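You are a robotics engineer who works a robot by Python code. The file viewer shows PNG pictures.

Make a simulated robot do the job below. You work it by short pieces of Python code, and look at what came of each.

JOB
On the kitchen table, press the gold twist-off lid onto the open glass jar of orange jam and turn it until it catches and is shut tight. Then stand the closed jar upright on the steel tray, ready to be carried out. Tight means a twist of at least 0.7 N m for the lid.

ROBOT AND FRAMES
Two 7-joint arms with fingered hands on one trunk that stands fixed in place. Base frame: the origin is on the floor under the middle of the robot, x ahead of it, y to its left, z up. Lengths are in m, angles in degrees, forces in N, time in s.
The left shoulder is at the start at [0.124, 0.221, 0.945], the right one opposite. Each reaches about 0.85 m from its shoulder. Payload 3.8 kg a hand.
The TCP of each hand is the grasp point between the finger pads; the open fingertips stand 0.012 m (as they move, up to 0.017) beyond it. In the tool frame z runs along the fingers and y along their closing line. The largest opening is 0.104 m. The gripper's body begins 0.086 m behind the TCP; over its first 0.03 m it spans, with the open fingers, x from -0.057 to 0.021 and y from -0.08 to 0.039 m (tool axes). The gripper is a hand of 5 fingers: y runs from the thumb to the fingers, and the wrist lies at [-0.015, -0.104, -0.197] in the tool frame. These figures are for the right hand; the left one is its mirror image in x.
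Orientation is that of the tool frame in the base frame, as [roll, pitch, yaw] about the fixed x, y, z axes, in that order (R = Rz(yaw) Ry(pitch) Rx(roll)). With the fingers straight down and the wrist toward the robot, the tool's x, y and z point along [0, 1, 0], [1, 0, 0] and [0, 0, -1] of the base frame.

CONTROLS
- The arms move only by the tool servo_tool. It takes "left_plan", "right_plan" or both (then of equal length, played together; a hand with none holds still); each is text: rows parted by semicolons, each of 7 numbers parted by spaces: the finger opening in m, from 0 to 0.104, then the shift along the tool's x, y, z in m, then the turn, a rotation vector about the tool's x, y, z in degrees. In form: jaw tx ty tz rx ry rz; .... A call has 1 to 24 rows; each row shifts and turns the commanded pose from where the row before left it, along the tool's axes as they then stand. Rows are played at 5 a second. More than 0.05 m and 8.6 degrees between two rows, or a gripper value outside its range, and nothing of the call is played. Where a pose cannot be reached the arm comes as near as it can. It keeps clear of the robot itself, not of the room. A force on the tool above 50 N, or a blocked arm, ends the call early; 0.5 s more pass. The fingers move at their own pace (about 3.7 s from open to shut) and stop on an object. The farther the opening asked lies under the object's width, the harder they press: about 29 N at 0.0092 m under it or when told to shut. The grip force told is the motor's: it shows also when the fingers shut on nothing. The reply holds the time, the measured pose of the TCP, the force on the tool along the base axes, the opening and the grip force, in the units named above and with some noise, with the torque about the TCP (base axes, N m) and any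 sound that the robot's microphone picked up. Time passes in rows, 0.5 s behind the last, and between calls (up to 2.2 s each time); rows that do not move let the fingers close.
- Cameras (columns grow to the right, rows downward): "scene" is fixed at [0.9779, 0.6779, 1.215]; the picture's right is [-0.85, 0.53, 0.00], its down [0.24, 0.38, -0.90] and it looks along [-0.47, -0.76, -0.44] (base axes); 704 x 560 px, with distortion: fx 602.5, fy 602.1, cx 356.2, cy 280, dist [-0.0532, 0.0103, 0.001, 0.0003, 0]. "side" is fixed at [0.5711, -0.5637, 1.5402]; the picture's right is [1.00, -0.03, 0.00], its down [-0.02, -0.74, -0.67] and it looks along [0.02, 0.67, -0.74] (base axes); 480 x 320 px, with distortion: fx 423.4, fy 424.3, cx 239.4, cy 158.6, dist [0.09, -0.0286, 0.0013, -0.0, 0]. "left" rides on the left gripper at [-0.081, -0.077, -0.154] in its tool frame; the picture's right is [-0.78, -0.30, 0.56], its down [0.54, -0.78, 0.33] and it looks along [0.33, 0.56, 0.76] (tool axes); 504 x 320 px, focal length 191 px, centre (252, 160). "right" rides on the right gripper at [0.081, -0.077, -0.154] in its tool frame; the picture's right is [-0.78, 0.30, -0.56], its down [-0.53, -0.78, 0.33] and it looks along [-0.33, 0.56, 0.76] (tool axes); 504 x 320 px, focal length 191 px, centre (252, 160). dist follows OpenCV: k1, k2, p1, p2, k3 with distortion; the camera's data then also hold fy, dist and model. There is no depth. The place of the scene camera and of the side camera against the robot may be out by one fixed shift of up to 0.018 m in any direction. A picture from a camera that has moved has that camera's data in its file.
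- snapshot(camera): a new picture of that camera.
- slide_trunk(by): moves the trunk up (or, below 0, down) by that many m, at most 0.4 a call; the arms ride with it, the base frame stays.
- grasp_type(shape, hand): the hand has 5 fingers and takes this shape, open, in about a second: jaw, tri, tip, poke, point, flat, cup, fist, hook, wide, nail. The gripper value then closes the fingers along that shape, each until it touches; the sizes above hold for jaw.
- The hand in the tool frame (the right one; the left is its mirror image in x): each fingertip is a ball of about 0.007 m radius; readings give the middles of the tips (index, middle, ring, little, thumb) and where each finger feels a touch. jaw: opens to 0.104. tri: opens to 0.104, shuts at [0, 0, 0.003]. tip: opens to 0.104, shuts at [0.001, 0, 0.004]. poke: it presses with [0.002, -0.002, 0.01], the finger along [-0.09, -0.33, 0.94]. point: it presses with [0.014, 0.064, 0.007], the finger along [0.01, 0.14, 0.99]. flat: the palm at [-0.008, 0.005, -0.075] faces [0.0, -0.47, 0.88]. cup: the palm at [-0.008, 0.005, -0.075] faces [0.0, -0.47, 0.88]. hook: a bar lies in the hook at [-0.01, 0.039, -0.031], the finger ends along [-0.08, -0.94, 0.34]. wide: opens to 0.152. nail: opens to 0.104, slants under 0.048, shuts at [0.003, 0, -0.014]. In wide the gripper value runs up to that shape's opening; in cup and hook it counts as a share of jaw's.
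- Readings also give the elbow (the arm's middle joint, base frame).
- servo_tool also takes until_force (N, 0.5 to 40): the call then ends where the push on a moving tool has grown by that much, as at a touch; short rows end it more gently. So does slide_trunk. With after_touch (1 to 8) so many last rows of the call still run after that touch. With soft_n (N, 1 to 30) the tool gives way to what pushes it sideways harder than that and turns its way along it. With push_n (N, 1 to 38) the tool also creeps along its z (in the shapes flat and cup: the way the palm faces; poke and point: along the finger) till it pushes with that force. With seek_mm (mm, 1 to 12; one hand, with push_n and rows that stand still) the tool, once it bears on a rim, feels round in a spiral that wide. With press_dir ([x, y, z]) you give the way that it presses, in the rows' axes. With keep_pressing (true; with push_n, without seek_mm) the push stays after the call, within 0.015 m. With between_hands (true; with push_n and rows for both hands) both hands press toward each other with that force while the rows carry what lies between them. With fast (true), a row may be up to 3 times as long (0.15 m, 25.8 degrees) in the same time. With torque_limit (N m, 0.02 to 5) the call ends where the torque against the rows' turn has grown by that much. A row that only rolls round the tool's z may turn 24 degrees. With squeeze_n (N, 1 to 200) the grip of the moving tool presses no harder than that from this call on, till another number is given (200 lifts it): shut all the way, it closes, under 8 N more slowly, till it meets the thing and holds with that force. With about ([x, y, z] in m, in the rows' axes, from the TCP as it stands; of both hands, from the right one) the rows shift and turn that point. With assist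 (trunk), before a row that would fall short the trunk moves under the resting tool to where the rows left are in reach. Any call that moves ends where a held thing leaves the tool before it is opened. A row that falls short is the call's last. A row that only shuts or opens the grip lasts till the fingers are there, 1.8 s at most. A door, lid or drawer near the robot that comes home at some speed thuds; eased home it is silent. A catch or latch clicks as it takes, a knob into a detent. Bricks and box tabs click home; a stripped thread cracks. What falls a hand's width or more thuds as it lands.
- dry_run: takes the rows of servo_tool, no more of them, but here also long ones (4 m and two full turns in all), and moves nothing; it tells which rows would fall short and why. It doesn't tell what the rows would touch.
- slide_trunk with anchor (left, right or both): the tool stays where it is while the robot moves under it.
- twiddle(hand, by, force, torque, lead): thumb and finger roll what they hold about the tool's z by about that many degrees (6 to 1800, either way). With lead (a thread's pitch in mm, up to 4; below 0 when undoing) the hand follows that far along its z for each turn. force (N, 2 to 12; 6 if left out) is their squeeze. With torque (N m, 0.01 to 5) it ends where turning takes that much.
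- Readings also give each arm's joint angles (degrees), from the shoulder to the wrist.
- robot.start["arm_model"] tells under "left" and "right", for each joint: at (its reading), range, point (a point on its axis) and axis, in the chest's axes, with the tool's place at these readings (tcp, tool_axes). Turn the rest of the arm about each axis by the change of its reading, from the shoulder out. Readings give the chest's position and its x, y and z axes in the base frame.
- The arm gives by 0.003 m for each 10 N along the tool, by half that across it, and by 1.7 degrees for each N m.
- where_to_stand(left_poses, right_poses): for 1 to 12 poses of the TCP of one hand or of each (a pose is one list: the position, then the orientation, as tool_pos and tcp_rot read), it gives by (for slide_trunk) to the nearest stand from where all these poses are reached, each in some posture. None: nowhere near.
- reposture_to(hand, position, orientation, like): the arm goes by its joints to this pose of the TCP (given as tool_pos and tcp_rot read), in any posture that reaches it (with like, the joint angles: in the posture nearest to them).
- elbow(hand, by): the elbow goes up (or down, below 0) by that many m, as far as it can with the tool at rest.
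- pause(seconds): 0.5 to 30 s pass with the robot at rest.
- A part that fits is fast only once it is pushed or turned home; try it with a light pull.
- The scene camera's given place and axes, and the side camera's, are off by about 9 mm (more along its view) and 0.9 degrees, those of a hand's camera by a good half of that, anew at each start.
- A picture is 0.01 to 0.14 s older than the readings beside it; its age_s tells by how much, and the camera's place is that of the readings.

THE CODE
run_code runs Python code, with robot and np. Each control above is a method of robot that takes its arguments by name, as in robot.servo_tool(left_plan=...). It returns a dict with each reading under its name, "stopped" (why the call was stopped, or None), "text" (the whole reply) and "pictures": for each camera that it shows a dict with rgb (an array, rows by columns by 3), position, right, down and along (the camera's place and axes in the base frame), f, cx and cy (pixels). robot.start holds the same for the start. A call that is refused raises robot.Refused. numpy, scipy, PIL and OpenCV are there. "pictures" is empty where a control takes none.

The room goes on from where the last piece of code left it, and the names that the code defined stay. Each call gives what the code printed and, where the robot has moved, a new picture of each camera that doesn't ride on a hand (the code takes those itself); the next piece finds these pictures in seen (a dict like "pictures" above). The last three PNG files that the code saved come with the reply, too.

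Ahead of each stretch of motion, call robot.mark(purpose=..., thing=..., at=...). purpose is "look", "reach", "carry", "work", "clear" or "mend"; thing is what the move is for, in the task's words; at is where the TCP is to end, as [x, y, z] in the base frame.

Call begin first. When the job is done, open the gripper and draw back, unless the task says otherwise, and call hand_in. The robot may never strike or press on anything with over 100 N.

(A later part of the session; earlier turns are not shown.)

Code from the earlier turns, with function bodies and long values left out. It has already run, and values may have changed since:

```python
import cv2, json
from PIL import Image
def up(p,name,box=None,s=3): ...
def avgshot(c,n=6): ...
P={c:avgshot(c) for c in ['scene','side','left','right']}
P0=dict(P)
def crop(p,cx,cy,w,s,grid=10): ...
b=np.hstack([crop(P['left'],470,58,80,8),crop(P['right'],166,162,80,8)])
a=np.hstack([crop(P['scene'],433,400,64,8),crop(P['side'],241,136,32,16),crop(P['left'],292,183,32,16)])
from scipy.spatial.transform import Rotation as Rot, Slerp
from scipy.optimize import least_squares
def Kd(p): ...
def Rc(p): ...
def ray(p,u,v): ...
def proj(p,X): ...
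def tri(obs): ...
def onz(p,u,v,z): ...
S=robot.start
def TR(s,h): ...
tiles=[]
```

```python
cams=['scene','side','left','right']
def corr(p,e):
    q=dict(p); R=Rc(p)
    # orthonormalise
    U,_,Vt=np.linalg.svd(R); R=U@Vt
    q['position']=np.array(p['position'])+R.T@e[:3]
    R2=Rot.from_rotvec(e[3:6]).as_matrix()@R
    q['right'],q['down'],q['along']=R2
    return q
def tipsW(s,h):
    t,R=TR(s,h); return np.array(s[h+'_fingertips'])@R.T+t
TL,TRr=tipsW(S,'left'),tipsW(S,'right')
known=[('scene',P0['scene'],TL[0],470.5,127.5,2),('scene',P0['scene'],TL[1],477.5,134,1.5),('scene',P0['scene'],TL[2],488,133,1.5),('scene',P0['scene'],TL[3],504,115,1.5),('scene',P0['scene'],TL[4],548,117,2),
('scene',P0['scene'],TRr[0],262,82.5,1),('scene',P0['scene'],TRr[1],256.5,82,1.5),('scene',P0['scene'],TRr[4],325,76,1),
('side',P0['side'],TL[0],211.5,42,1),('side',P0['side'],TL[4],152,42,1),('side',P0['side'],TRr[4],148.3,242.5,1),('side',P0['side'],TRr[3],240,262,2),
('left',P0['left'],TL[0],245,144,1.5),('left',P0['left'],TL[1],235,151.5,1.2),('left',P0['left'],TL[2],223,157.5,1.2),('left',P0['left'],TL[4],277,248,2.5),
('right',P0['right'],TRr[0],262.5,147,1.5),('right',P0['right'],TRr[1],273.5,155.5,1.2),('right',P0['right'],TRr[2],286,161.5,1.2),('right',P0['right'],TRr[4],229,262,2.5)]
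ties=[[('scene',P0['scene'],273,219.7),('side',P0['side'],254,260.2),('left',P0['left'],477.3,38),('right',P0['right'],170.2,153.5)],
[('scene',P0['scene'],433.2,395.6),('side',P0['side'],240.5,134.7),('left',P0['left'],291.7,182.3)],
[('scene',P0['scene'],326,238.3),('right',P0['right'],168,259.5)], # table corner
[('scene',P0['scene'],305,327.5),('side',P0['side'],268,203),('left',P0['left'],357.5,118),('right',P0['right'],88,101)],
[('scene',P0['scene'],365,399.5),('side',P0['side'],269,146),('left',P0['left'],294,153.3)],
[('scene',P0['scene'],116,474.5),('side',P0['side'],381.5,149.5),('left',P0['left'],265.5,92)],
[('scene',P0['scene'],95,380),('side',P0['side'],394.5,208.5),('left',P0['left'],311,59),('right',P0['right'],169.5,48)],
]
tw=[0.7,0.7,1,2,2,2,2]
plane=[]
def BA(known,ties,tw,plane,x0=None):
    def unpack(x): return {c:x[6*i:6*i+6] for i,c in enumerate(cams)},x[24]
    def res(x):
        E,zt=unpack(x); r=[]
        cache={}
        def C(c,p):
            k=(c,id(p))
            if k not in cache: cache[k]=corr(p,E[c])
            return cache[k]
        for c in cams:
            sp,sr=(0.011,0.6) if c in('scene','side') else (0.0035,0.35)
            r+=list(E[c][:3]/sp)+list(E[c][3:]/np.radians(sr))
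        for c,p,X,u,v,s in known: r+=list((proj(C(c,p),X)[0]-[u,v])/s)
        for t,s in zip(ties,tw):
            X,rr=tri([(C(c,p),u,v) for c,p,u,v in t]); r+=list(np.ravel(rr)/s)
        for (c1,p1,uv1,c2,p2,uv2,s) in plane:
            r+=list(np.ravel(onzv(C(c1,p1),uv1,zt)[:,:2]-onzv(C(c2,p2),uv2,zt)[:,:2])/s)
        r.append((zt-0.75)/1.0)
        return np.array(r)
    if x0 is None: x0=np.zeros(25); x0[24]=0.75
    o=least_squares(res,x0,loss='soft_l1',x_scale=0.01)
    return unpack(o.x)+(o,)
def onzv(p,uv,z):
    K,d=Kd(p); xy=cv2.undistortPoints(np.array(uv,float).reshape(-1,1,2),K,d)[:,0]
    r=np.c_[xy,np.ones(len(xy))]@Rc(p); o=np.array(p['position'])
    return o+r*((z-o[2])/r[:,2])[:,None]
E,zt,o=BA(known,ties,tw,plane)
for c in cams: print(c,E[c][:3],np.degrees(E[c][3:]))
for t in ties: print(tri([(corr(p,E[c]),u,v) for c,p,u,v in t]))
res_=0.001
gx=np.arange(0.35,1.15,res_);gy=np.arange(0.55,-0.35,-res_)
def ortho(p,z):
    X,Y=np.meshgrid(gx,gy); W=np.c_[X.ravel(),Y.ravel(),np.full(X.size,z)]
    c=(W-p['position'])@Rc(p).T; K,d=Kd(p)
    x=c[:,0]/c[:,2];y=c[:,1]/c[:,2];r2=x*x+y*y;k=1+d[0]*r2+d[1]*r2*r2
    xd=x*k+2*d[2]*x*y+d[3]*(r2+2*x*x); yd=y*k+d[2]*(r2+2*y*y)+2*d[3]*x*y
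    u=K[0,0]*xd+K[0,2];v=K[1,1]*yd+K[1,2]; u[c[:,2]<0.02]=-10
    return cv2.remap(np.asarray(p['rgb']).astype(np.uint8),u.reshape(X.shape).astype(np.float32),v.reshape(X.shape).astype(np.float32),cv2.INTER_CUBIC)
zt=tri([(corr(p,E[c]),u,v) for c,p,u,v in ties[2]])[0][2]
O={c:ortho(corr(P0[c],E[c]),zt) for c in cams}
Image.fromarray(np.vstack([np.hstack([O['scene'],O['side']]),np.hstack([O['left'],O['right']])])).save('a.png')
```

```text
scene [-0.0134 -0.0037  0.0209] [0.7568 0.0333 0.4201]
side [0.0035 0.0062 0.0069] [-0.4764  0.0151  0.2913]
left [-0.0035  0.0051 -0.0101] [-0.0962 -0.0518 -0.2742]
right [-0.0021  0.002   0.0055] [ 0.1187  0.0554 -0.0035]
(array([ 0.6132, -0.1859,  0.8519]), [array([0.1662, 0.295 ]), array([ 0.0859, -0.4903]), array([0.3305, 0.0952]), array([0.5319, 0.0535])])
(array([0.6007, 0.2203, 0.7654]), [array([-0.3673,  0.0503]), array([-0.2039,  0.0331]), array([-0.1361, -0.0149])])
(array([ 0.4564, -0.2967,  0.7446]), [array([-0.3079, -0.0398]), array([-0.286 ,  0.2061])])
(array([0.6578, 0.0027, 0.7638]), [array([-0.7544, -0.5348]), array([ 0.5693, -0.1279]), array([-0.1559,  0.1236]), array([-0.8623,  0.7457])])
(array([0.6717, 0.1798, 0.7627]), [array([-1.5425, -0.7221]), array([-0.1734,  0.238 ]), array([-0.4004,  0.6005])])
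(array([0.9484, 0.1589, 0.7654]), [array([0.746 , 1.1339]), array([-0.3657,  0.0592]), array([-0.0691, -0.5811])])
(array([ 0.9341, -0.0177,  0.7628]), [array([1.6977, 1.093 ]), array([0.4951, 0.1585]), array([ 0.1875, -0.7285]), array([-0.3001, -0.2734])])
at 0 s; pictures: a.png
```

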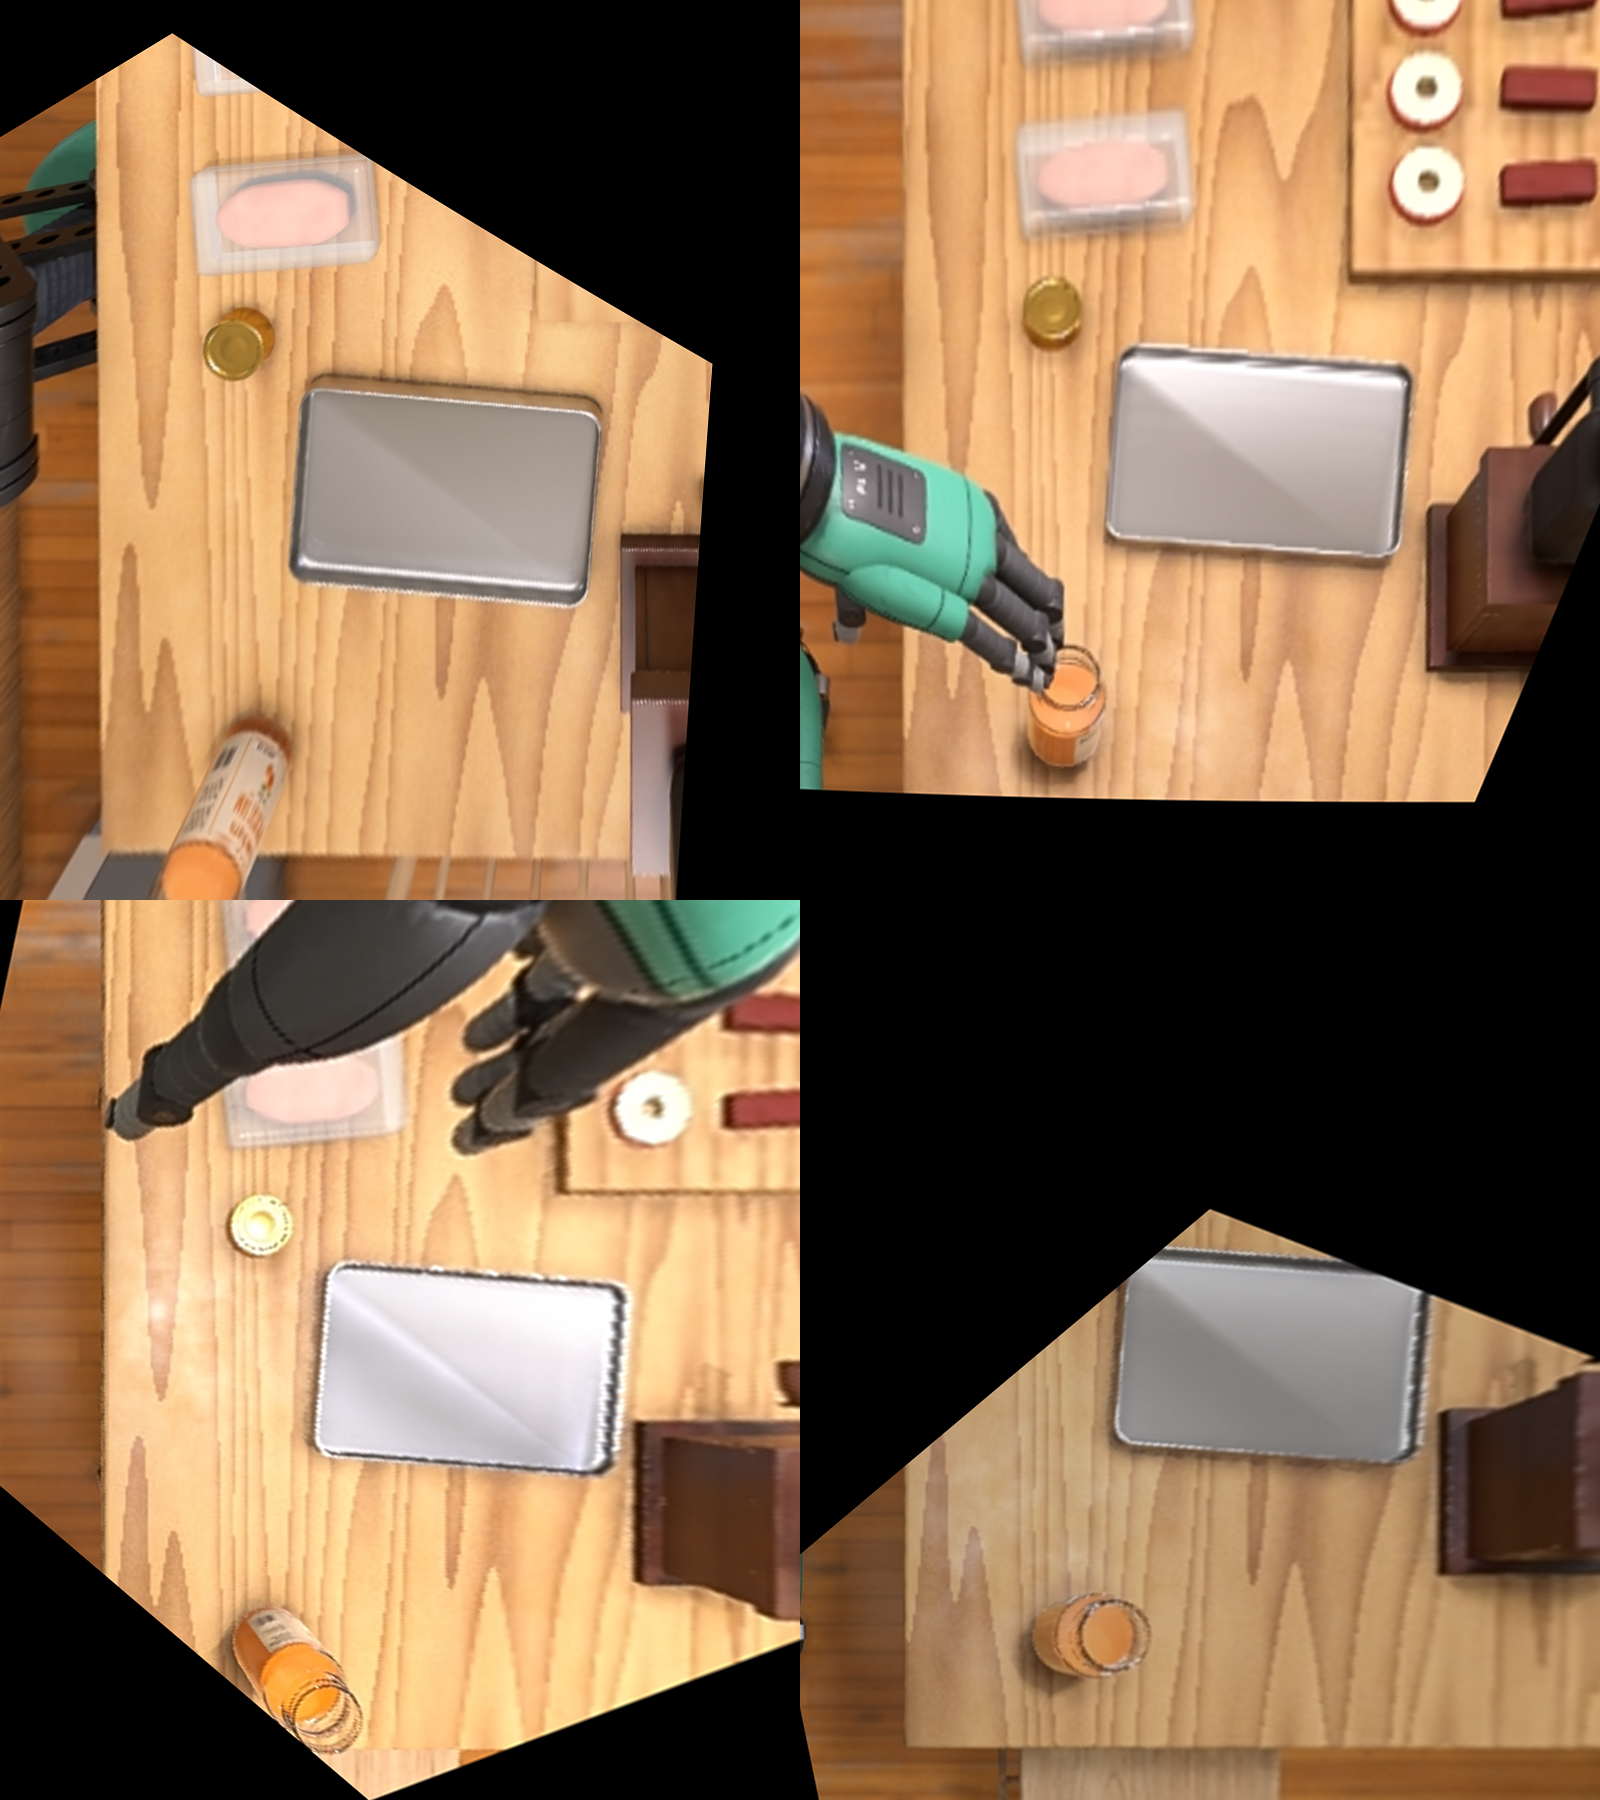

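```python
def hp(im):
    g=cv2.cvtColor(im,cv2.COLOR_RGB2GRAY).astype(np.float32)
    g=im[:,:,1].astype(np.float32)*.5+im[:,:,2]*.5
    return (cv2.GaussianBlur(g,(0,0),1.5)-cv2.GaussianBlur(g,(0,0),8))
patches=[(150,470),(150,660),(132,570),(445,310),(447,670),(490,700),(345,720),(400,720),(150,380),(560,660),(190,620),(380,320),(130,130),(480,760),(160,790)]
def matchplane(c1,p1,c2,p2,E,z,patches,hw=28,hh=40,sr=12,thr=0.72):
    q1,q2=corr(p1,E[c1]),corr(p2,E[c2]); o1,o2=ortho(q1,z),ortho(q2,z); A,B=hp(o1),hp(o2); U1=[];U2=[]
    for x,y in patches:
        T=A[y-hh:y+hh,x-hw:x+hw]; I=B[y-hh-sr:y+hh+sr,x-hw-sr:x+hw+sr]
        if o1[y-hh:y+hh,x-hw:x+hw,0].min()<110 or o2[y-hh:y+hh,x-hw:x+hw,0].min()<110: continue
        m=cv2.matchTemplate(I,T,cv2.TM_CCOEFF_NORMED); j,i=np.unravel_index(m.argmax(),m.shape)
        if m.max()<thr or min(i,j)==0 or max(i,j)==2*sr: continue
        dx=i-sr+0.5*(m[j,i-1]-m[j,i+1])/(m[j,i-1]-2*m[j,i]+m[j,i+1]); dy=j-sr+0.5*(m[j-1,i]-m[j+1,i])/(m[j-1,i]-2*m[j,i]+m[j+1,i])
        U1.append(proj(q1,[gx[0]+x*res_,gy[0]-y*res_,z])[0]);U2.append(proj(q2,[gx[0]+(x+dx)*res_,gy[0]-(y+dy)*res_,z])[0])
        if verbose: print(c1,c2,x,y,round(m.max(),2),round(dx,1),round(dy,1))
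    return (c1,p1,np.array(U1),c2,p2,np.array(U2),np.array([0.0006,0.0015]))
zt=0.75
for it in range(2):
    verbose=it==1
    plane=[matchplane(a,P0[a],b,P0[b],E,zt,patches) for a,b in [('scene','side'),('scene','left'),('scene','right'),('left','right')]]
    plane=[p for p in plane if len(p[2])]
    E,zt,o=BA(known,ties,tw,plane,o.x)
    print(zt)
for c in cams: print(c,E[c][:3],np.degrees(E[c][3:]))
for t in ties: print(tri([(corr(p,E[c]),u,v) for c,p,u,v in t]))
J=tri([(corr(p,E[c]),u,v) for c,p,u,v in ties[0]])[0]; L=tri([(corr(p,E[c]),u,v) for c,p,u,v in ties[1]])[0]
def circ(c,r,z,n=48):
    a=np.linspace(0,2*np.pi,n,endpoint=False); return np.c_[c[0]+r*np.cos(a),c[1]+r*np.sin(a),np.full(n,z)]
def overlay(p,c,sets,w,s,ctr=None):
    q=corr(p,E[c]); 
    uv=proj(q,np.vstack(sets)); m=(uv.max(0)+uv.min(0))/2 if ctr is None else proj(q,ctr)[0]
    cx,cy=int(m[0]),int(m[1])
    im=crop(p,cx,cy,w,s)
    cols=[(255,0,0),(0,255,0),(0,0,255),(255,0,255),(0,255,255)]
    for k,X in enumerate(sets):
        for u,v in proj(q,X): cv2.circle(im,(int((u-(cx-w//2)+.5)*s),int((v-(cy-w//2)+.5)*s)),1,cols[k%5],-1)
    return im
js=[circ(J,0.028,J[2]),circ(J,0.036,zt+0.003),circ(J,0.036,zt+0.072)]
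t=[overlay(P0[c],c,js,80,8) for c in cams]
Image.fromarray(np.vstack([np.hstack(t[:2]),np.hstack(t[2:])])).save('a.png')
ls=[circ(L,0.030,L[2]),circ(L,0.030,zt)]
Image.fromarray(np.hstack([overlay(P0['scene'],'scene',ls,64,8),overlay(P0['side'],'side',ls,32,16),overlay(P0['left'],'left',ls,32,16)])).save('b.png')
```

```text
Traceback (most recent call last):
  File "code5", line 21, in <module>
    plane=[matchplane(a,P0[a],b,P0[b],E,zt,patches) for a,b in [('scene','side'),('scene','left'),('scene','right'),('left','right')]]
           ~~~~~~~~~~^^^^^^^^^^^^^^^^^^^^^^^^^^^^^^
  File "code5", line 12, in matchplane
    m=cv2.matchTemplate(I,T,cv2.TM_CCOEFF_NORMED); j,i=np.unravel_index(m.argmax(),m.shape)
cv2.error: OpenCV(4.12.0) /io/opencv/modules/imgproc/src/templmatch.cpp:1168: error: (-215:Assertion failed) (depth == CV_8U || depth == CV_32F) && type == _templ.type() && _img.dims() <= 2 in function 'matchTemplate'
at 0 s; pictures: none, as the robot has not moved
```

```python
def hp(im):
    g=(im[:,:,1].astype(np.float32)*.5+im[:,:,2].astype(np.float32)*.5).astype(np.float32)
    return (cv2.GaussianBlur(g,(0,0),1.5)-cv2.GaussianBlur(g,(0,0),8))
zt=0.75
for it in range(2):
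    verbose=it==1
    plane=[matchplane(a,P0[a],b,P0[b],E,zt,patches) for a,b in [('scene','side'),('scene','left'),('scene','right'),('left','right')]]
    plane=[p for p in plane if len(p[2])]
    E,zt,o=BA(known,ties,tw,plane,o.x)
    print(zt)
for c in cams: print(c,E[c][:3],np.degrees(E[c][3:]))
for t in ties: print(tri([(corr(p,E[c]),u,v) for c,p,u,v in t]))
J=tri([(corr(p,E[c]),u,v) for c,p,u,v in ties[0]])[0]; L=tri([(corr(p,E[c]),u,v) for c,p,u,v in ties[1]])[0]
def circ(c,r,z,n=48):
    a=np.linspace(0,2*np.pi,n,endpoint=False); return np.c_[c[0]+r*np.cos(a),c[1]+r*np.sin(a),np.full(n,z)]
def overlay(p,c,sets,w,s,ctr=None):
    q=corr(p,E[c]); 
    uv=proj(q,np.vstack(sets)); m=(uv.max(0)+uv.min(0))/2 if ctr is None else proj(q,ctr)[0]
    cx,cy=int(m[0]),int(m[1])
    im=crop(p,cx,cy,w,s)
    cols=[(255,0,0),(0,255,0),(0,0,255),(255,0,255),(0,255,255)]
    for k,X in enumerate(sets):
        for u,v in proj(q,X): cv2.circle(im,(int((u-(cx-w//2)+.5)*s),int((v-(cy-w//2)+.5)*s)),1,cols[k%5],-1)
    return im
js=[circ(J,0.028,J[2]),circ(J,0.036,zt+0.003),circ(J,0.036,zt+0.072)]
t=[overlay(P0[c],c,js,80,8) for c in cams]
Image.fromarray(np.vstack([np.hstack(t[:2]),np.hstack(t[2:])])).save('a.png')
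ls=[circ(L,0.030,L[2]),circ(L,0.030,zt)]
Image.fromarray(np.hstack([overlay(P0['scene'],'scene',ls,64,8),overlay(P0['side'],'side',ls,32,16),overlay(P0['left'],'left',ls,32,16)])).save('b.png')
```

```text
Traceback (most recent call last):
  File "code6", line 10, in <module>
    E,zt,o=BA(known,ties,tw,plane,o.x)
           ~~^^^^^^^^^^^^^^^^^^^^^^^^^
  File "code4", line 49, in BA
    o=least_squares(res,x0,loss='soft_l1',x_scale=0.01)
  File "code4", line 45, in res
    r+=list(np.ravel(onzv(C(c1,p1),uv1,zt)[:,:2]-onzv(C(c2,p2),uv2,zt)[:,:2])/s)
            ~~~~~~~~~~~~~~~~~~~~~~~~~~~~~~~~~~~~~~~~~~~~~~~~~~~~~~~~~~~~~~~~~^~
ValueError: operands could not be broadcast together with shapes (20,) (2,)
at 0 s; pictures: none, as the robot has not moved
```

```python
def fixp(p): return p[:6]+(np.tile(p[6],len(p[2])),)
zt=0.75
for it in range(2):
    verbose=it==1
    plane=[matchplane(a,P0[a],b,P0[b],E,zt,patches) for a,b in [('scene','side'),('scene','left'),('scene','right'),('left','right')]]
    plane=[fixp(p) for p in plane if len(p[2])]
    E,zt,o=BA(known,ties,tw,plane,o.x)
    print(zt)
for c in cams: print(c,E[c][:3],np.degrees(E[c][3:]))
for t in ties: print(tri([(corr(p,E[c]),u,v) for c,p,u,v in t]))
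J=tri([(corr(p,E[c]),u,v) for c,p,u,v in ties[0]])[0]; L=tri([(corr(p,E[c]),u,v) for c,p,u,v in ties[1]])[0]
def circ(c,r,z,n=48):
    a=np.linspace(0,2*np.pi,n,endpoint=False); return np.c_[c[0]+r*np.cos(a),c[1]+r*np.sin(a),np.full(n,z)]
def overlay(p,c,sets,w,s,ctr=None):
    q=corr(p,E[c]); 
    uv=proj(q,np.vstack(sets)); m=(uv.max(0)+uv.min(0))/2 if ctr is None else proj(q,ctr)[0]
    cx,cy=int(m[0]),int(m[1])
    im=crop(p,cx,cy,w,s)
    cols=[(255,0,0),(0,255,0),(0,0,255),(255,0,255),(0,255,255)]
    for k,X in enumerate(sets):
        for u,v in proj(q,X): cv2.circle(im,(int((u-(cx-w//2)+.5)*s),int((v-(cy-w//2)+.5)*s)),1,cols[k%5],-1)
    return im
js=[circ(J,0.028,J[2]),circ(J,0.036,zt+0.003),circ(J,0.036,zt+0.072)]
t=[overlay(P0[c],c,js,80,8) for c in cams]
Image.fromarray(np.vstack([np.hstack(t[:2]),np.hstack(t[2:])])).save('a.png')
ls=[circ(L,0.030,L[2]),circ(L,0.030,zt)]
Image.fromarray(np.hstack([overlay(P0['scene'],'scene',ls,64,8),overlay(P0['side'],'side',ls,32,16),overlay(P0['left'],'left',ls,32,16)])).save('b.png')
```

```text
0.7514648110506397
scene side 445 310 0.98 0.0 -1.0
scene side 447 670 0.97 -0.1 0.4
scene side 490 700 0.98 0.1 0.5
scene side 345 720 0.87 -0.0 0.6
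scene side 400 720 0.88 -0.2 0.5
scene side 150 380 0.99 0.2 0.2
scene side 560 660 0.99 0.2 0.5
scene side 380 320 0.75 -0.0 -2.7
scene side 480 760 0.83 0.2 -4.6
scene left 150 470 0.88 0.3 0.3
scene left 132 570 0.93 -0.8 1.1
scene left 445 310 0.98 0.1 0.2
scene left 447 670 0.99 0.0 -0.2
scene left 490 700 0.97 0.1 -0.3
scene left 400 720 0.99 0.1 0.4
scene left 560 660 0.94 0.0 -0.6
scene left 190 620 0.97 0.1 0.4
scene left 380 320 0.9 0.2 -0.7
scene left 480 760 0.96 -0.0 0.3
scene right 150 660 0.88 -0.0 0.5
scene right 447 670 0.99 0.1 0.1
scene right 490 700 0.99 0.1 0.1
scene right 400 720 0.99 0.1 0.8
scene right 560 660 0.98 0.0 0.1
scene right 480 760 0.99 -0.1 0.2
left right 447 670 0.99 0.0 0.3
left right 490 700 0.97 0.0 0.4
left right 400 720 0.99 0.1 0.3
left right 560 660 0.97 0.2 0.4
left right 190 620 0.78 0.1 -0.1
left right 480 760 0.97 -0.0 -0.2
0.751401041744129
scene [-0.0164  0.0031  0.0201] [ 0.2897 -0.1865  0.5581]
side [0.0053 0.0034 0.0056] [-0.2388  0.1569  0.1877]
left [-0.004   0.0056 -0.0103] [-0.0684 -0.2336 -0.3184]
right [-0.0017  0.0008  0.006 ] [0.4861 0.2125 0.2302]
(array([ 0.6121, -0.1867,  0.8519]), [array([0.3059, 0.5583]), array([-0.336 , -0.5058]), array([ 0.2458, -0.0221]), array([ 0.8919, -0.1961])])
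(array([0.6   , 0.2198, 0.7637]), [array([-0.2968,  0.1084]), array([-0.1799, -0.0228]), array([-0.0663, -0.0374])])
(array([ 0.4544, -0.2972,  0.7468]), [array([-0.2114, -0.027 ]), array([-0.1975,  0.1418])])
(array([0.6566, 0.0018, 0.7626]), [array([-0.5821, -0.3731]), array([ 0.2868, -0.0824]), array([-0.07  ,  0.2106]), array([-0.4168,  0.358 ])])
(array([0.6712, 0.1793, 0.7609]), [array([-1.4888, -0.7073]), array([-0.1407,  0.2123]), array([-0.3643,  0.5983])])
(array([0.9485, 0.1583, 0.7627]), [array([0.5442, 0.8219]), array([-0.2899,  0.0825]), array([-0.0808, -0.4328])])
(array([ 0.9334, -0.0185,  0.7602]), [array([1.88  , 1.2052]), array([0.1437, 0.3803]), array([ 0.2107, -0.3786]), array([ 0.1784, -0.7787])])
at 0 s; pictures: a.png, b.png
```

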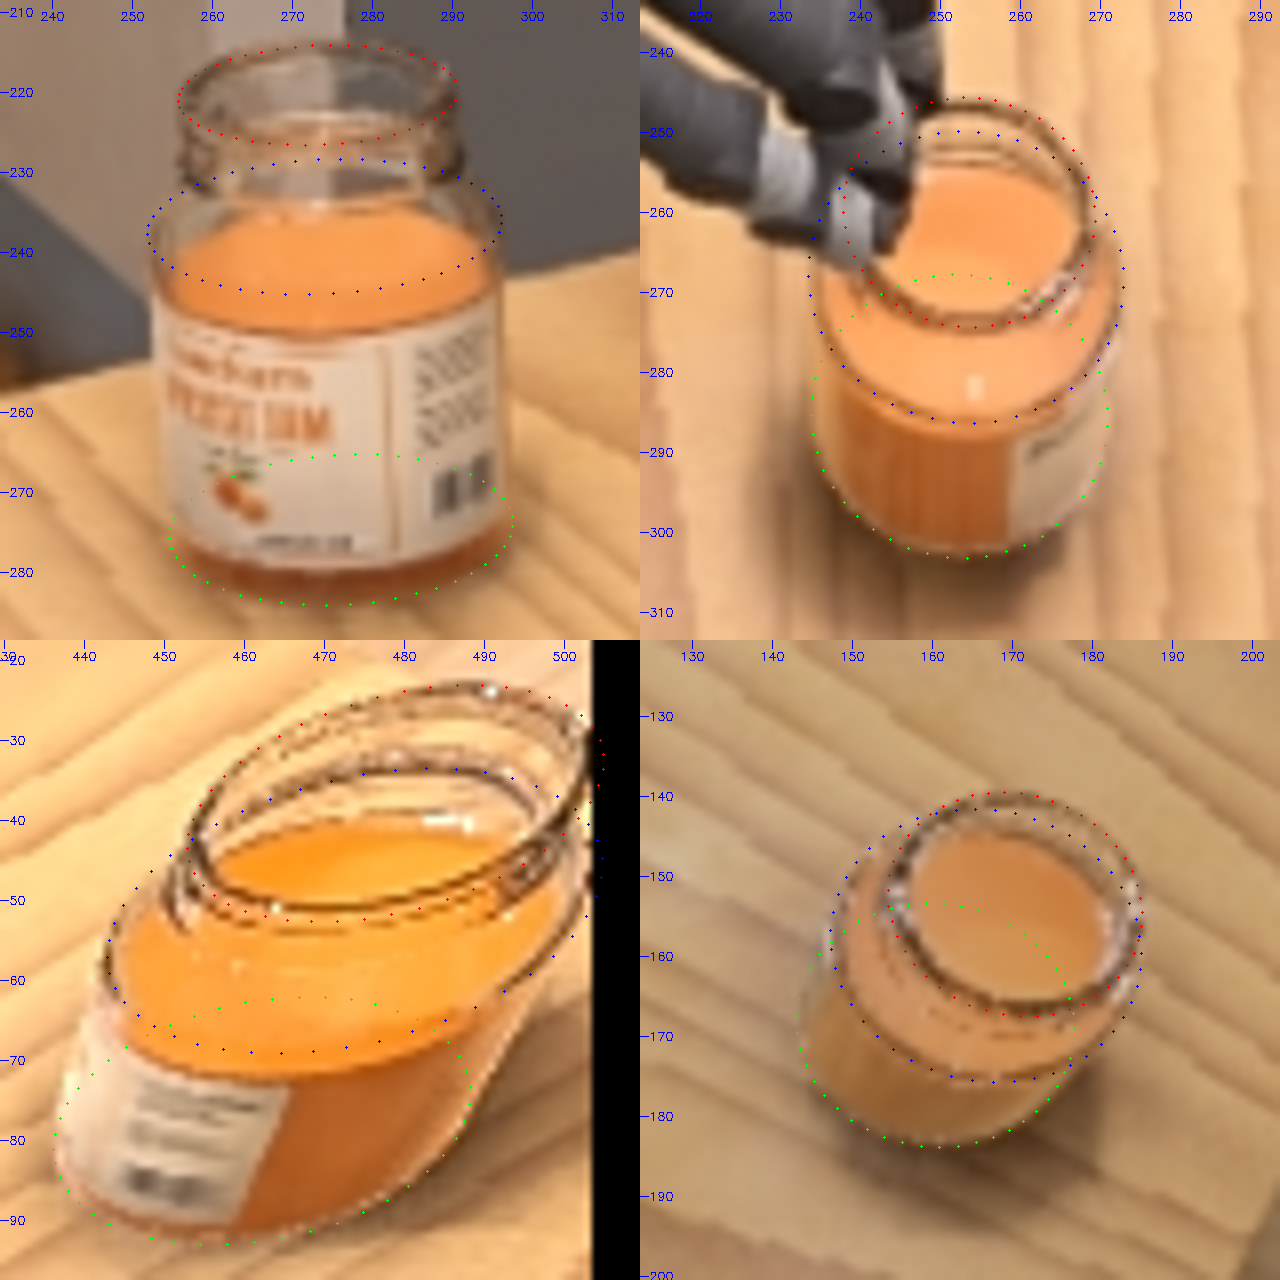

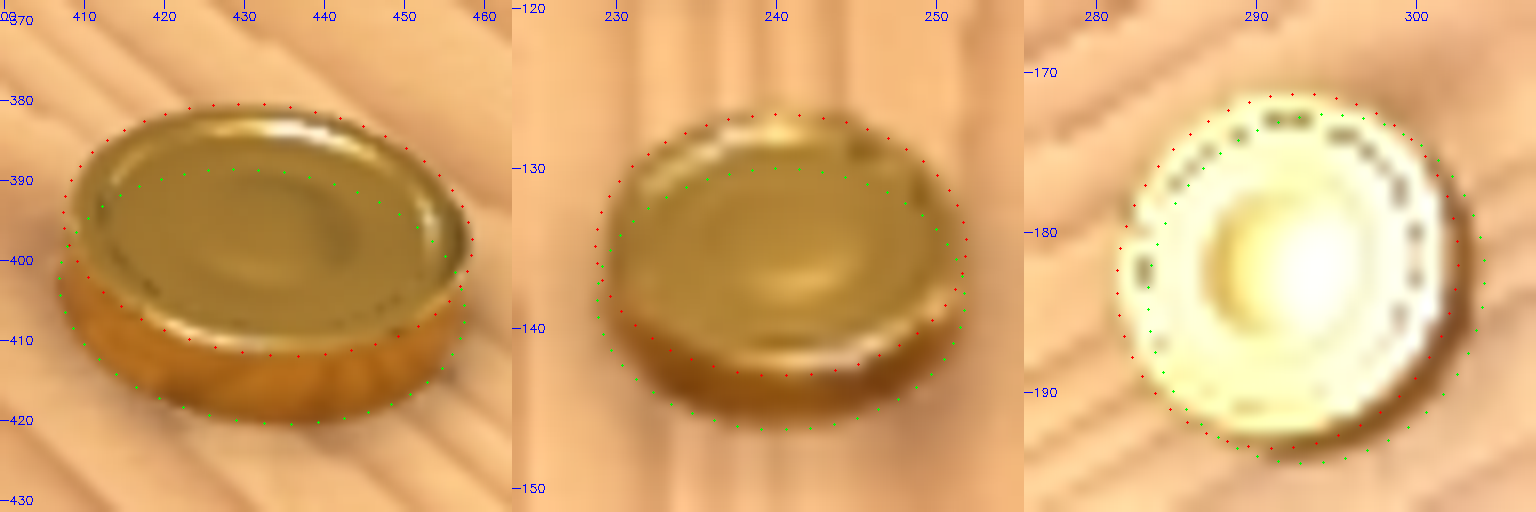

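```python
def Rdown(a):  # fingers down, tool y at azimuth a
    return Rot.from_euler('xyz',[180,0,a+90],degrees=True).as_matrix()
def Rside(az,pitch):
    a,t=np.radians([az,pitch]); z=np.array([np.cos(a)*np.cos(t),np.sin(a)*np.cos(t),-np.sin(t)]); y=np.array([np.sin(a),-np.cos(a),0]); return np.c_[np.cross(y,z),y,z]
def eul(R): return Rot.from_matrix(R).as_euler('xyz',degrees=True)
def rows_from(p0,R0,poses):
    out=[];p,R=p0,R0
    for g,q,Q in poses:
        d=R.T@(q-p); r=Rot.from_matrix(R.T@Q).as_rotvec(degrees=True)
        out.append(f"{g:.4f} {d[0]:.5f} {d[1]:.5f} {d[2]:.5f} {r[0]:.3f} {r[1]:.3f} {r[2]:.3f}"); p,R=q,Q
    return "; ".join(out)
def ease(n,a=0.25,b=0.3):
    t=(np.arange(n)+.5)/n; v=np.minimum(1,np.minimum(t/a if a else 1,(1-t)/b if b else 1))*np.ones(n); s=np.cumsum(v); return s/s[-1]
def bez(C,s):
    C=[np.array(c,float) for c in C]
    while len(C)>1: C=[C[i]*(1-s)+C[i+1]*s for i in range(len(C)-1)]
    return C[0]
def path(C,R0,R1,g0,g1,n,rend=1.0,a=0.25,b=0.3):
    u=np.linspace(0,1,300); pts=np.array([bez(C,x) for x in u]); l=np.r_[0,np.cumsum(np.linalg.norm(np.diff(pts,axis=0),axis=1))]; l=l/max(l[-1],1e-9) if l[-1]>1e-9 else u
    sl=Slerp([0,1],Rot.from_matrix([R0,R1]))
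    return [(g0+(g1-g0)*min(1,s*1.5),bez(C,np.interp(s,l,u)),sl(min(1,s/rend)).as_matrix()) for s in ease(n,a,b)]
def maxstep(txt):
    A=np.array([[float(x) for x in r.split()] for r in txt.split(';')]); return len(A),np.linalg.norm(A[:,1:4],axis=1).max(),np.linalg.norm(A[:,4:],axis=1).max()
def show(r,hs=('left','right')):
    print('t',r.get('t'),'stopped',r['stopped'])
    for l in r['text'].split('\n'):
        if l.startswith(('left','right')) and not l.startswith(hs): continue
        print(' ',l)
pR,RR=TR(S,'right'); pL,RL=TR(S,'left')
for az in (60,75,90):
    Rg=Rside(az,18); G=np.array([J[0],J[1],zt+0.054]); pre=G-0.075*Rg[:,2]
    ps=path([pR,pR+[0,-0.06,-0.08],pre-0.07*Rg[:,2]+[0,0,0.02],pre],RR,Rg,.104,.104,16)+[(0.104,G,Rg),(0.07,G+[0,0,0.05],Rg),(0.07,np.array([0.78,0.08,G[2]+0.05]),Rside(70,18)),(0.07,np.array([0.78,0.08,G[2]]),Rside(70,18))]
    print(az,robot.dry_run(right_plan=rows_from(pR,RR,ps))['text'])
for a0 in (30,10):
    ps=[(0.08,np.array([L[0],L[1],0.83]),Rdown(a0)),(0.08,np.array([L[0],L[1],0.769]),Rdown(a0)),(0.06,np.array([L[0],L[1]-0.05,0.88]),Rdown(a0)),(0.06,np.array([J[0],J[1],0.89]),Rdown(a0))]+[(0.06,np.array([J[0],J[1],0.859]),Rdown(a)) for a in range(a0,a0-170,-10)]
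    print(a0,robot.dry_run(left_plan=rows_from(pL,RL,ps))['text'])
```

```text
60 every row is in reach
right fingertips at the last pose, as now bent (base frame): [[0.836, 0.064, 0.811], [0.835, 0.06, 0.795], [0.832, 0.051, 0.78], [0.822, 0.03, 0.771], [0.725, 0.101, 0.806]]
75 every row is in reach
right fingertips at the last pose, as now bent (base frame): [[0.836, 0.064, 0.811], [0.835, 0.06, 0.795], [0.832, 0.051, 0.78], [0.822, 0.031, 0.771], [0.725, 0.102, 0.806]]
90 every row is in reach
right fingertips at the last pose, as now bent (base frame): [[0.836, 0.064, 0.812], [0.835, 0.06, 0.795], [0.832, 0.051, 0.78], [0.822, 0.031, 0.772], [0.725, 0.102, 0.806]]
30 left hand would fall short: row 4, 5, 19, 20, 21 (row 4: joint 2 at its end (1 is at the shoulder); short by 0.014 m and 0.0 degrees; no clear posture reaches the last pose from here; it does with the tool turned by [-19.0, -23.0, 0.0] degrees about the base axes; with assist the robot looks for a place from which the rows are in reach)
left fingertips at the last pose, as now bent (base frame): [[0.57, -0.227, 0.856], [0.582, -0.238, 0.855], [0.595, -0.25, 0.859], [0.608, -0.257, 0.878], [0.65, -0.141, 0.857]]
10 left hand would fall short: row 17, 18, 19, 20, 21 (row 17: joint 2 at its end (1 is at the shoulder); short by 0.001 m and 5.0 degrees; no clear posture reaches the last pose from here; with assist the robot looks for a place from which the rows are in reach)
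left fingertips at the last pose, as now bent (base frame): [[0.559, -0.21, 0.856], [0.566, -0.225, 0.855], [0.574, -0.24, 0.859], [0.584, -0.252, 0.878], [0.663, -0.157, 0.857]]
at 0 s; pictures: scene, side
```

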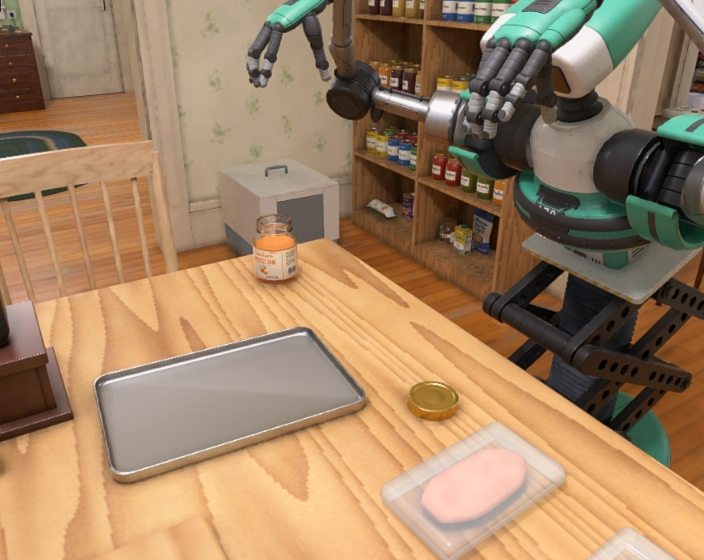

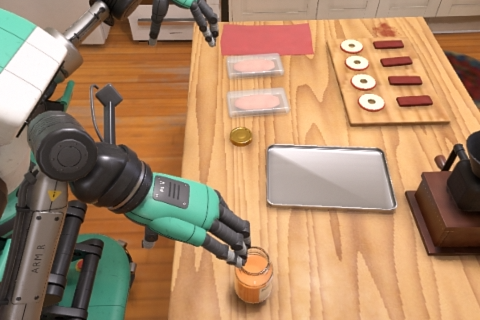

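```python
ST=S
CMD={'left':TR(S,'left'),'right':TR(S,'right')}
def go(h,poses,base=None,quiet=False,**kw):
    global ST
    p,R=base if base is not None else CMD[h]
    txt=rows_from(p,R,poses); 
    if not quiet: print(maxstep(txt))
    r=robot.servo_tool(**{h+'_plan':txt},**kw); ST=r
    CMD[h]=(poses[-1][1],poses[-1][2]) if not r['stopped'] else TR(r,h)
    if not quiet: show(r,(h,)); print('cmd',poses[-1][1],eul(poses[-1][2]))
    return r
Rg=Rside(60,16); G=np.array([J[0],J[1],zt+0.053]); pre=G-0.07*Rg[:,2]
ps=path([pR,pR+[0,-0.04,-0.09],pre-0.07*Rg[:,2]+[0,0,0.015],pre],RR,Rg,.104,.104,16,rend=0.95)
txt=rows_from(pR,RR,ps); print(maxstep(txt)); d=robot.dry_run(right_plan=txt)['text']; print(d)
if d.startswith('every'):
    robot.mark(purpose='reach',thing='open glass jar of orange jam',at=G.tolist())
    r=go('right',ps)
    P1={c:avgshot(c,4) for c in cams}; S1=r
    up(P1['right'],'r.png',s=2)
    def tipsov(p,c,s,h,w=128,sc=5):
        uv=proj(corr(p,E[c]),tipsW(s,h)); print(c,h,uv.round(1).tolist())
        m=(uv.max(0)+uv.min(0))/2; cx,cy=int(m[0]),int(m[1]); im=crop(p,cx,cy,w,sc)
        for u,v in uv: cv2.circle(im,(int((u-(cx-w//2)+.5)*sc),int((v-(cy-w//2)+.5)*sc)),3,(255,0,0),-1)
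        return im
    js=[circ(J,0.027,J[2]),circ(J,0.0355,zt+0.003),circ(J,0.0355,zt+0.072)]
    Image.fromarray(np.hstack([tipsov(P1['scene'],'scene',r,'right'),overlay(P1['right'],'right',js,128,5)])).save('a.png')
```

```text
(16, np.float64(0.02241412278006882), np.float64(7.169851183950752))
every row is in reach
right fingertips at the last pose, as now bent (base frame): [[0.631, -0.271, 0.83], [0.63, -0.274, 0.813], [0.625, -0.282, 0.798], [0.612, -0.3, 0.789], [0.528, -0.214, 0.824]]
(16, np.float64(0.02241412278006882), np.float64(7.169851183950752))
t 3.7 stopped None
  t: 3.7
  right_tool_pos: [0.5784, -0.2453, 0.8241]
  right_tcp_rot: [-179.5, -74.1, 59.5]
  right_wrist_force: [-0.5, -0.3, -0.2]
  right_wrist_torque: [0.0, 0.02, 0.0]
  right_gripper_width: 0.1038
  right_gripper_force: 0.0
  right_shape: jaw
  right_fingertips: [[0.0061, 0.0578, 0.0024], [-0.0113, 0.0592, 0.004], [-0.0279, 0.0592, 0.0005], [-0.0432, 0.0568, -0.019], [-0.0003, -0.059, 0.0019]]
  right_joint angles: [134.6, 100.5, -124.8, 131.3, 10.8, -11.7, 149.2]
  right_elbow: [0.1016, -0.5135, 0.9191]
  right joints allow a turn about the tool's z of: [160.0, 0.0]
  trunk travel left (down, up): [-0.056, 0.4]
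  chest position: [0.0872, 0.0001, 0.9598]
  chest axes: [[0.9142, 0.0001, -0.4052], [0.0, 1.0, 0.0001], [0.4052, 0.0, 0.9142]]
cmd [ 0.5785 -0.245   0.8237] [180. -74.  60.]
scene right [[243.6, 219.5], [243.8, 228.1], [245.0, 234.3], [248.4, 234.3], [311.6, 221.8]]
at 4 s; pictures: scene, side, r.png, a.png
```

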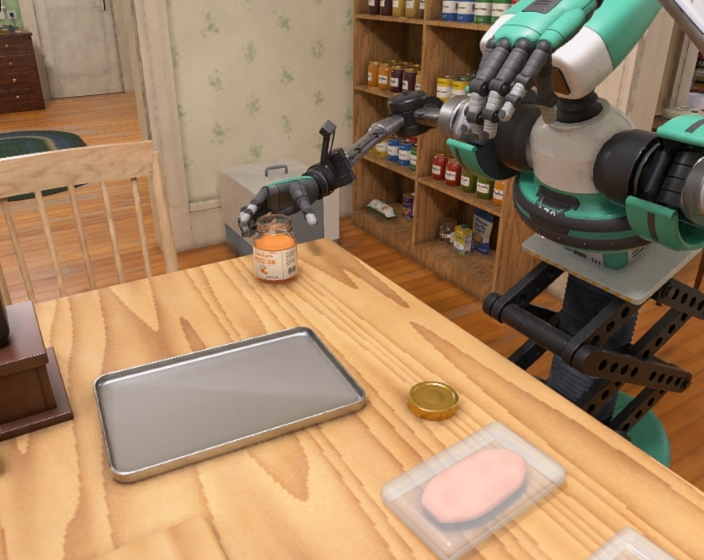

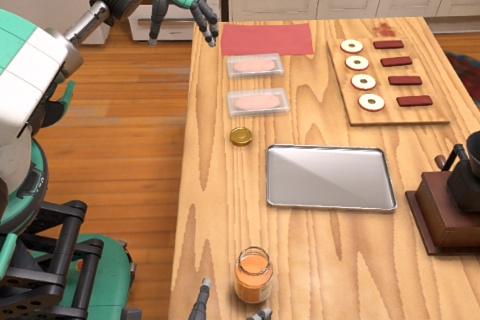

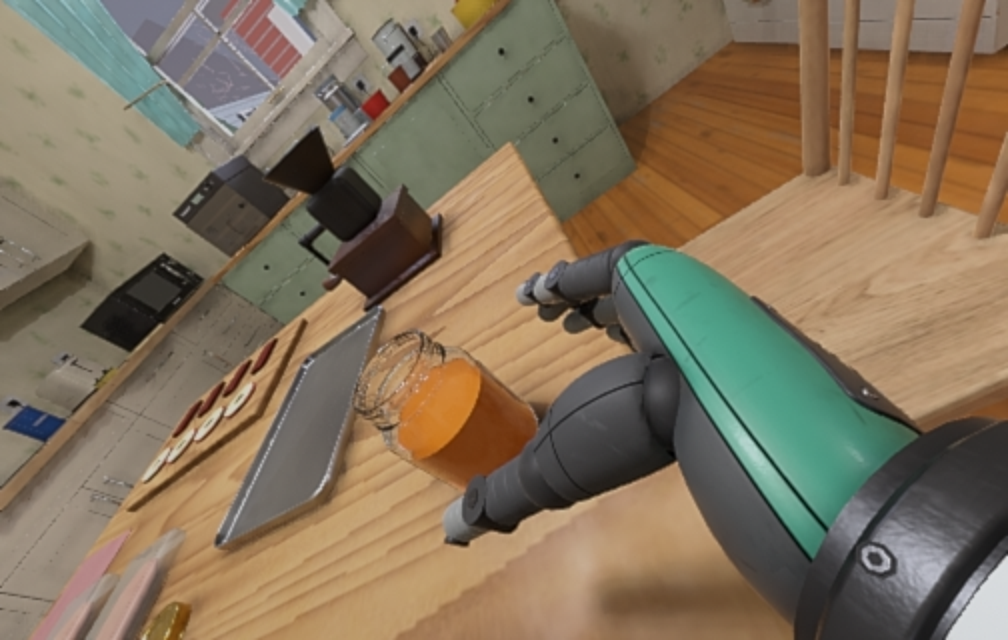

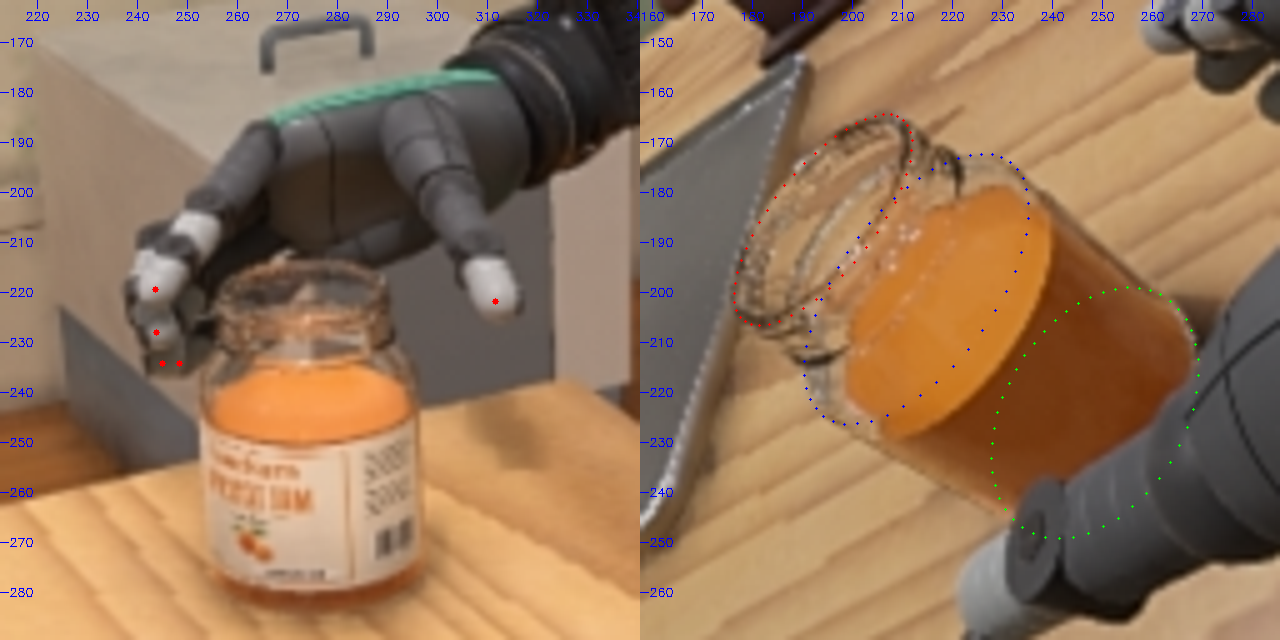

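```python
robot.mark(purpose='reach',thing='open glass jar of orange jam',at=G.tolist())
ps=path([pre,G],Rg,Rg,.104,.098,6)
ps+=[(0.055,G,Rg),(0.055,G,Rg)]
r=go('right',ps)
P2={c:avgshot(c,4) for c in cams}; S2=r
t=[overlay(P2[c],c,js,128,5) for c in cams]
Image.fromarray(np.vstack([np.hstack(t[:2]),np.hstack(t[2:])])).save('a.png')
print(tipsW(r,'right'), np.linalg.norm(tipsW(r,'right')[:,:2]-J[:2],axis=1))
```

```text
(8, np.float64(0.01575), np.float64(0.0))
t 5.0 stopped None
  t: 5.0
  right_tool_pos: [0.5974, -0.2112, 0.8136]
  right_tcp_rot: [-179.4, -73.7, 59.3]
  right_wrist_force: [-0.8, 0.2, -0.4]
  right_wrist_torque: [-0.02, 0.0, 0.02]
  right_gripper_width: 0.0957
  right_gripper_force: 0.0
  right_shape: jaw
  right_fingertips: [[0.0071, 0.0558, 0.0032], [-0.0108, 0.0558, 0.004], [-0.027, 0.0557, -0.0007], [-0.0438, 0.0541, -0.0174], [0.0005, -0.0572, 0.0012]]
  right_joint angles: [145.1, 90.6, -138.3, 130.0, -8.5, -18.6, 171.5]
  right_elbow: [0.1504, -0.5122, 0.934]
  right hand out of reach, approached as far as the arm can: row 4 (row 4: joint 3, 7 at its end (1 is at the shoulder); short by 0.012 m and 0.0 degrees)
  right joints allow a turn about the tool's z of: [0.0, 0.0]
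  trunk travel left (down, up): [-0.056, 0.4]
  chest position: [0.087, 0.0, 0.9598]
  chest axes: [[0.9143, 0.0, -0.4051], [0.0001, 1.0, 0.0001], [0.4051, -0.0001, 0.9143]]
cmd [ 0.6121 -0.1867  0.8044] [180. -74.  60.]
[[ 0.6482 -0.2348  0.8194]
 [ 0.646  -0.2385  0.8019]
 [ 0.6414 -0.2463  0.7877]
 [ 0.6295 -0.2634  0.7763]
 [ 0.5486 -0.1814  0.8139]] [0.0602 0.0619 0.0663 0.0786 0.0637]
at 5 s; pictures: scene, side, a.png
```

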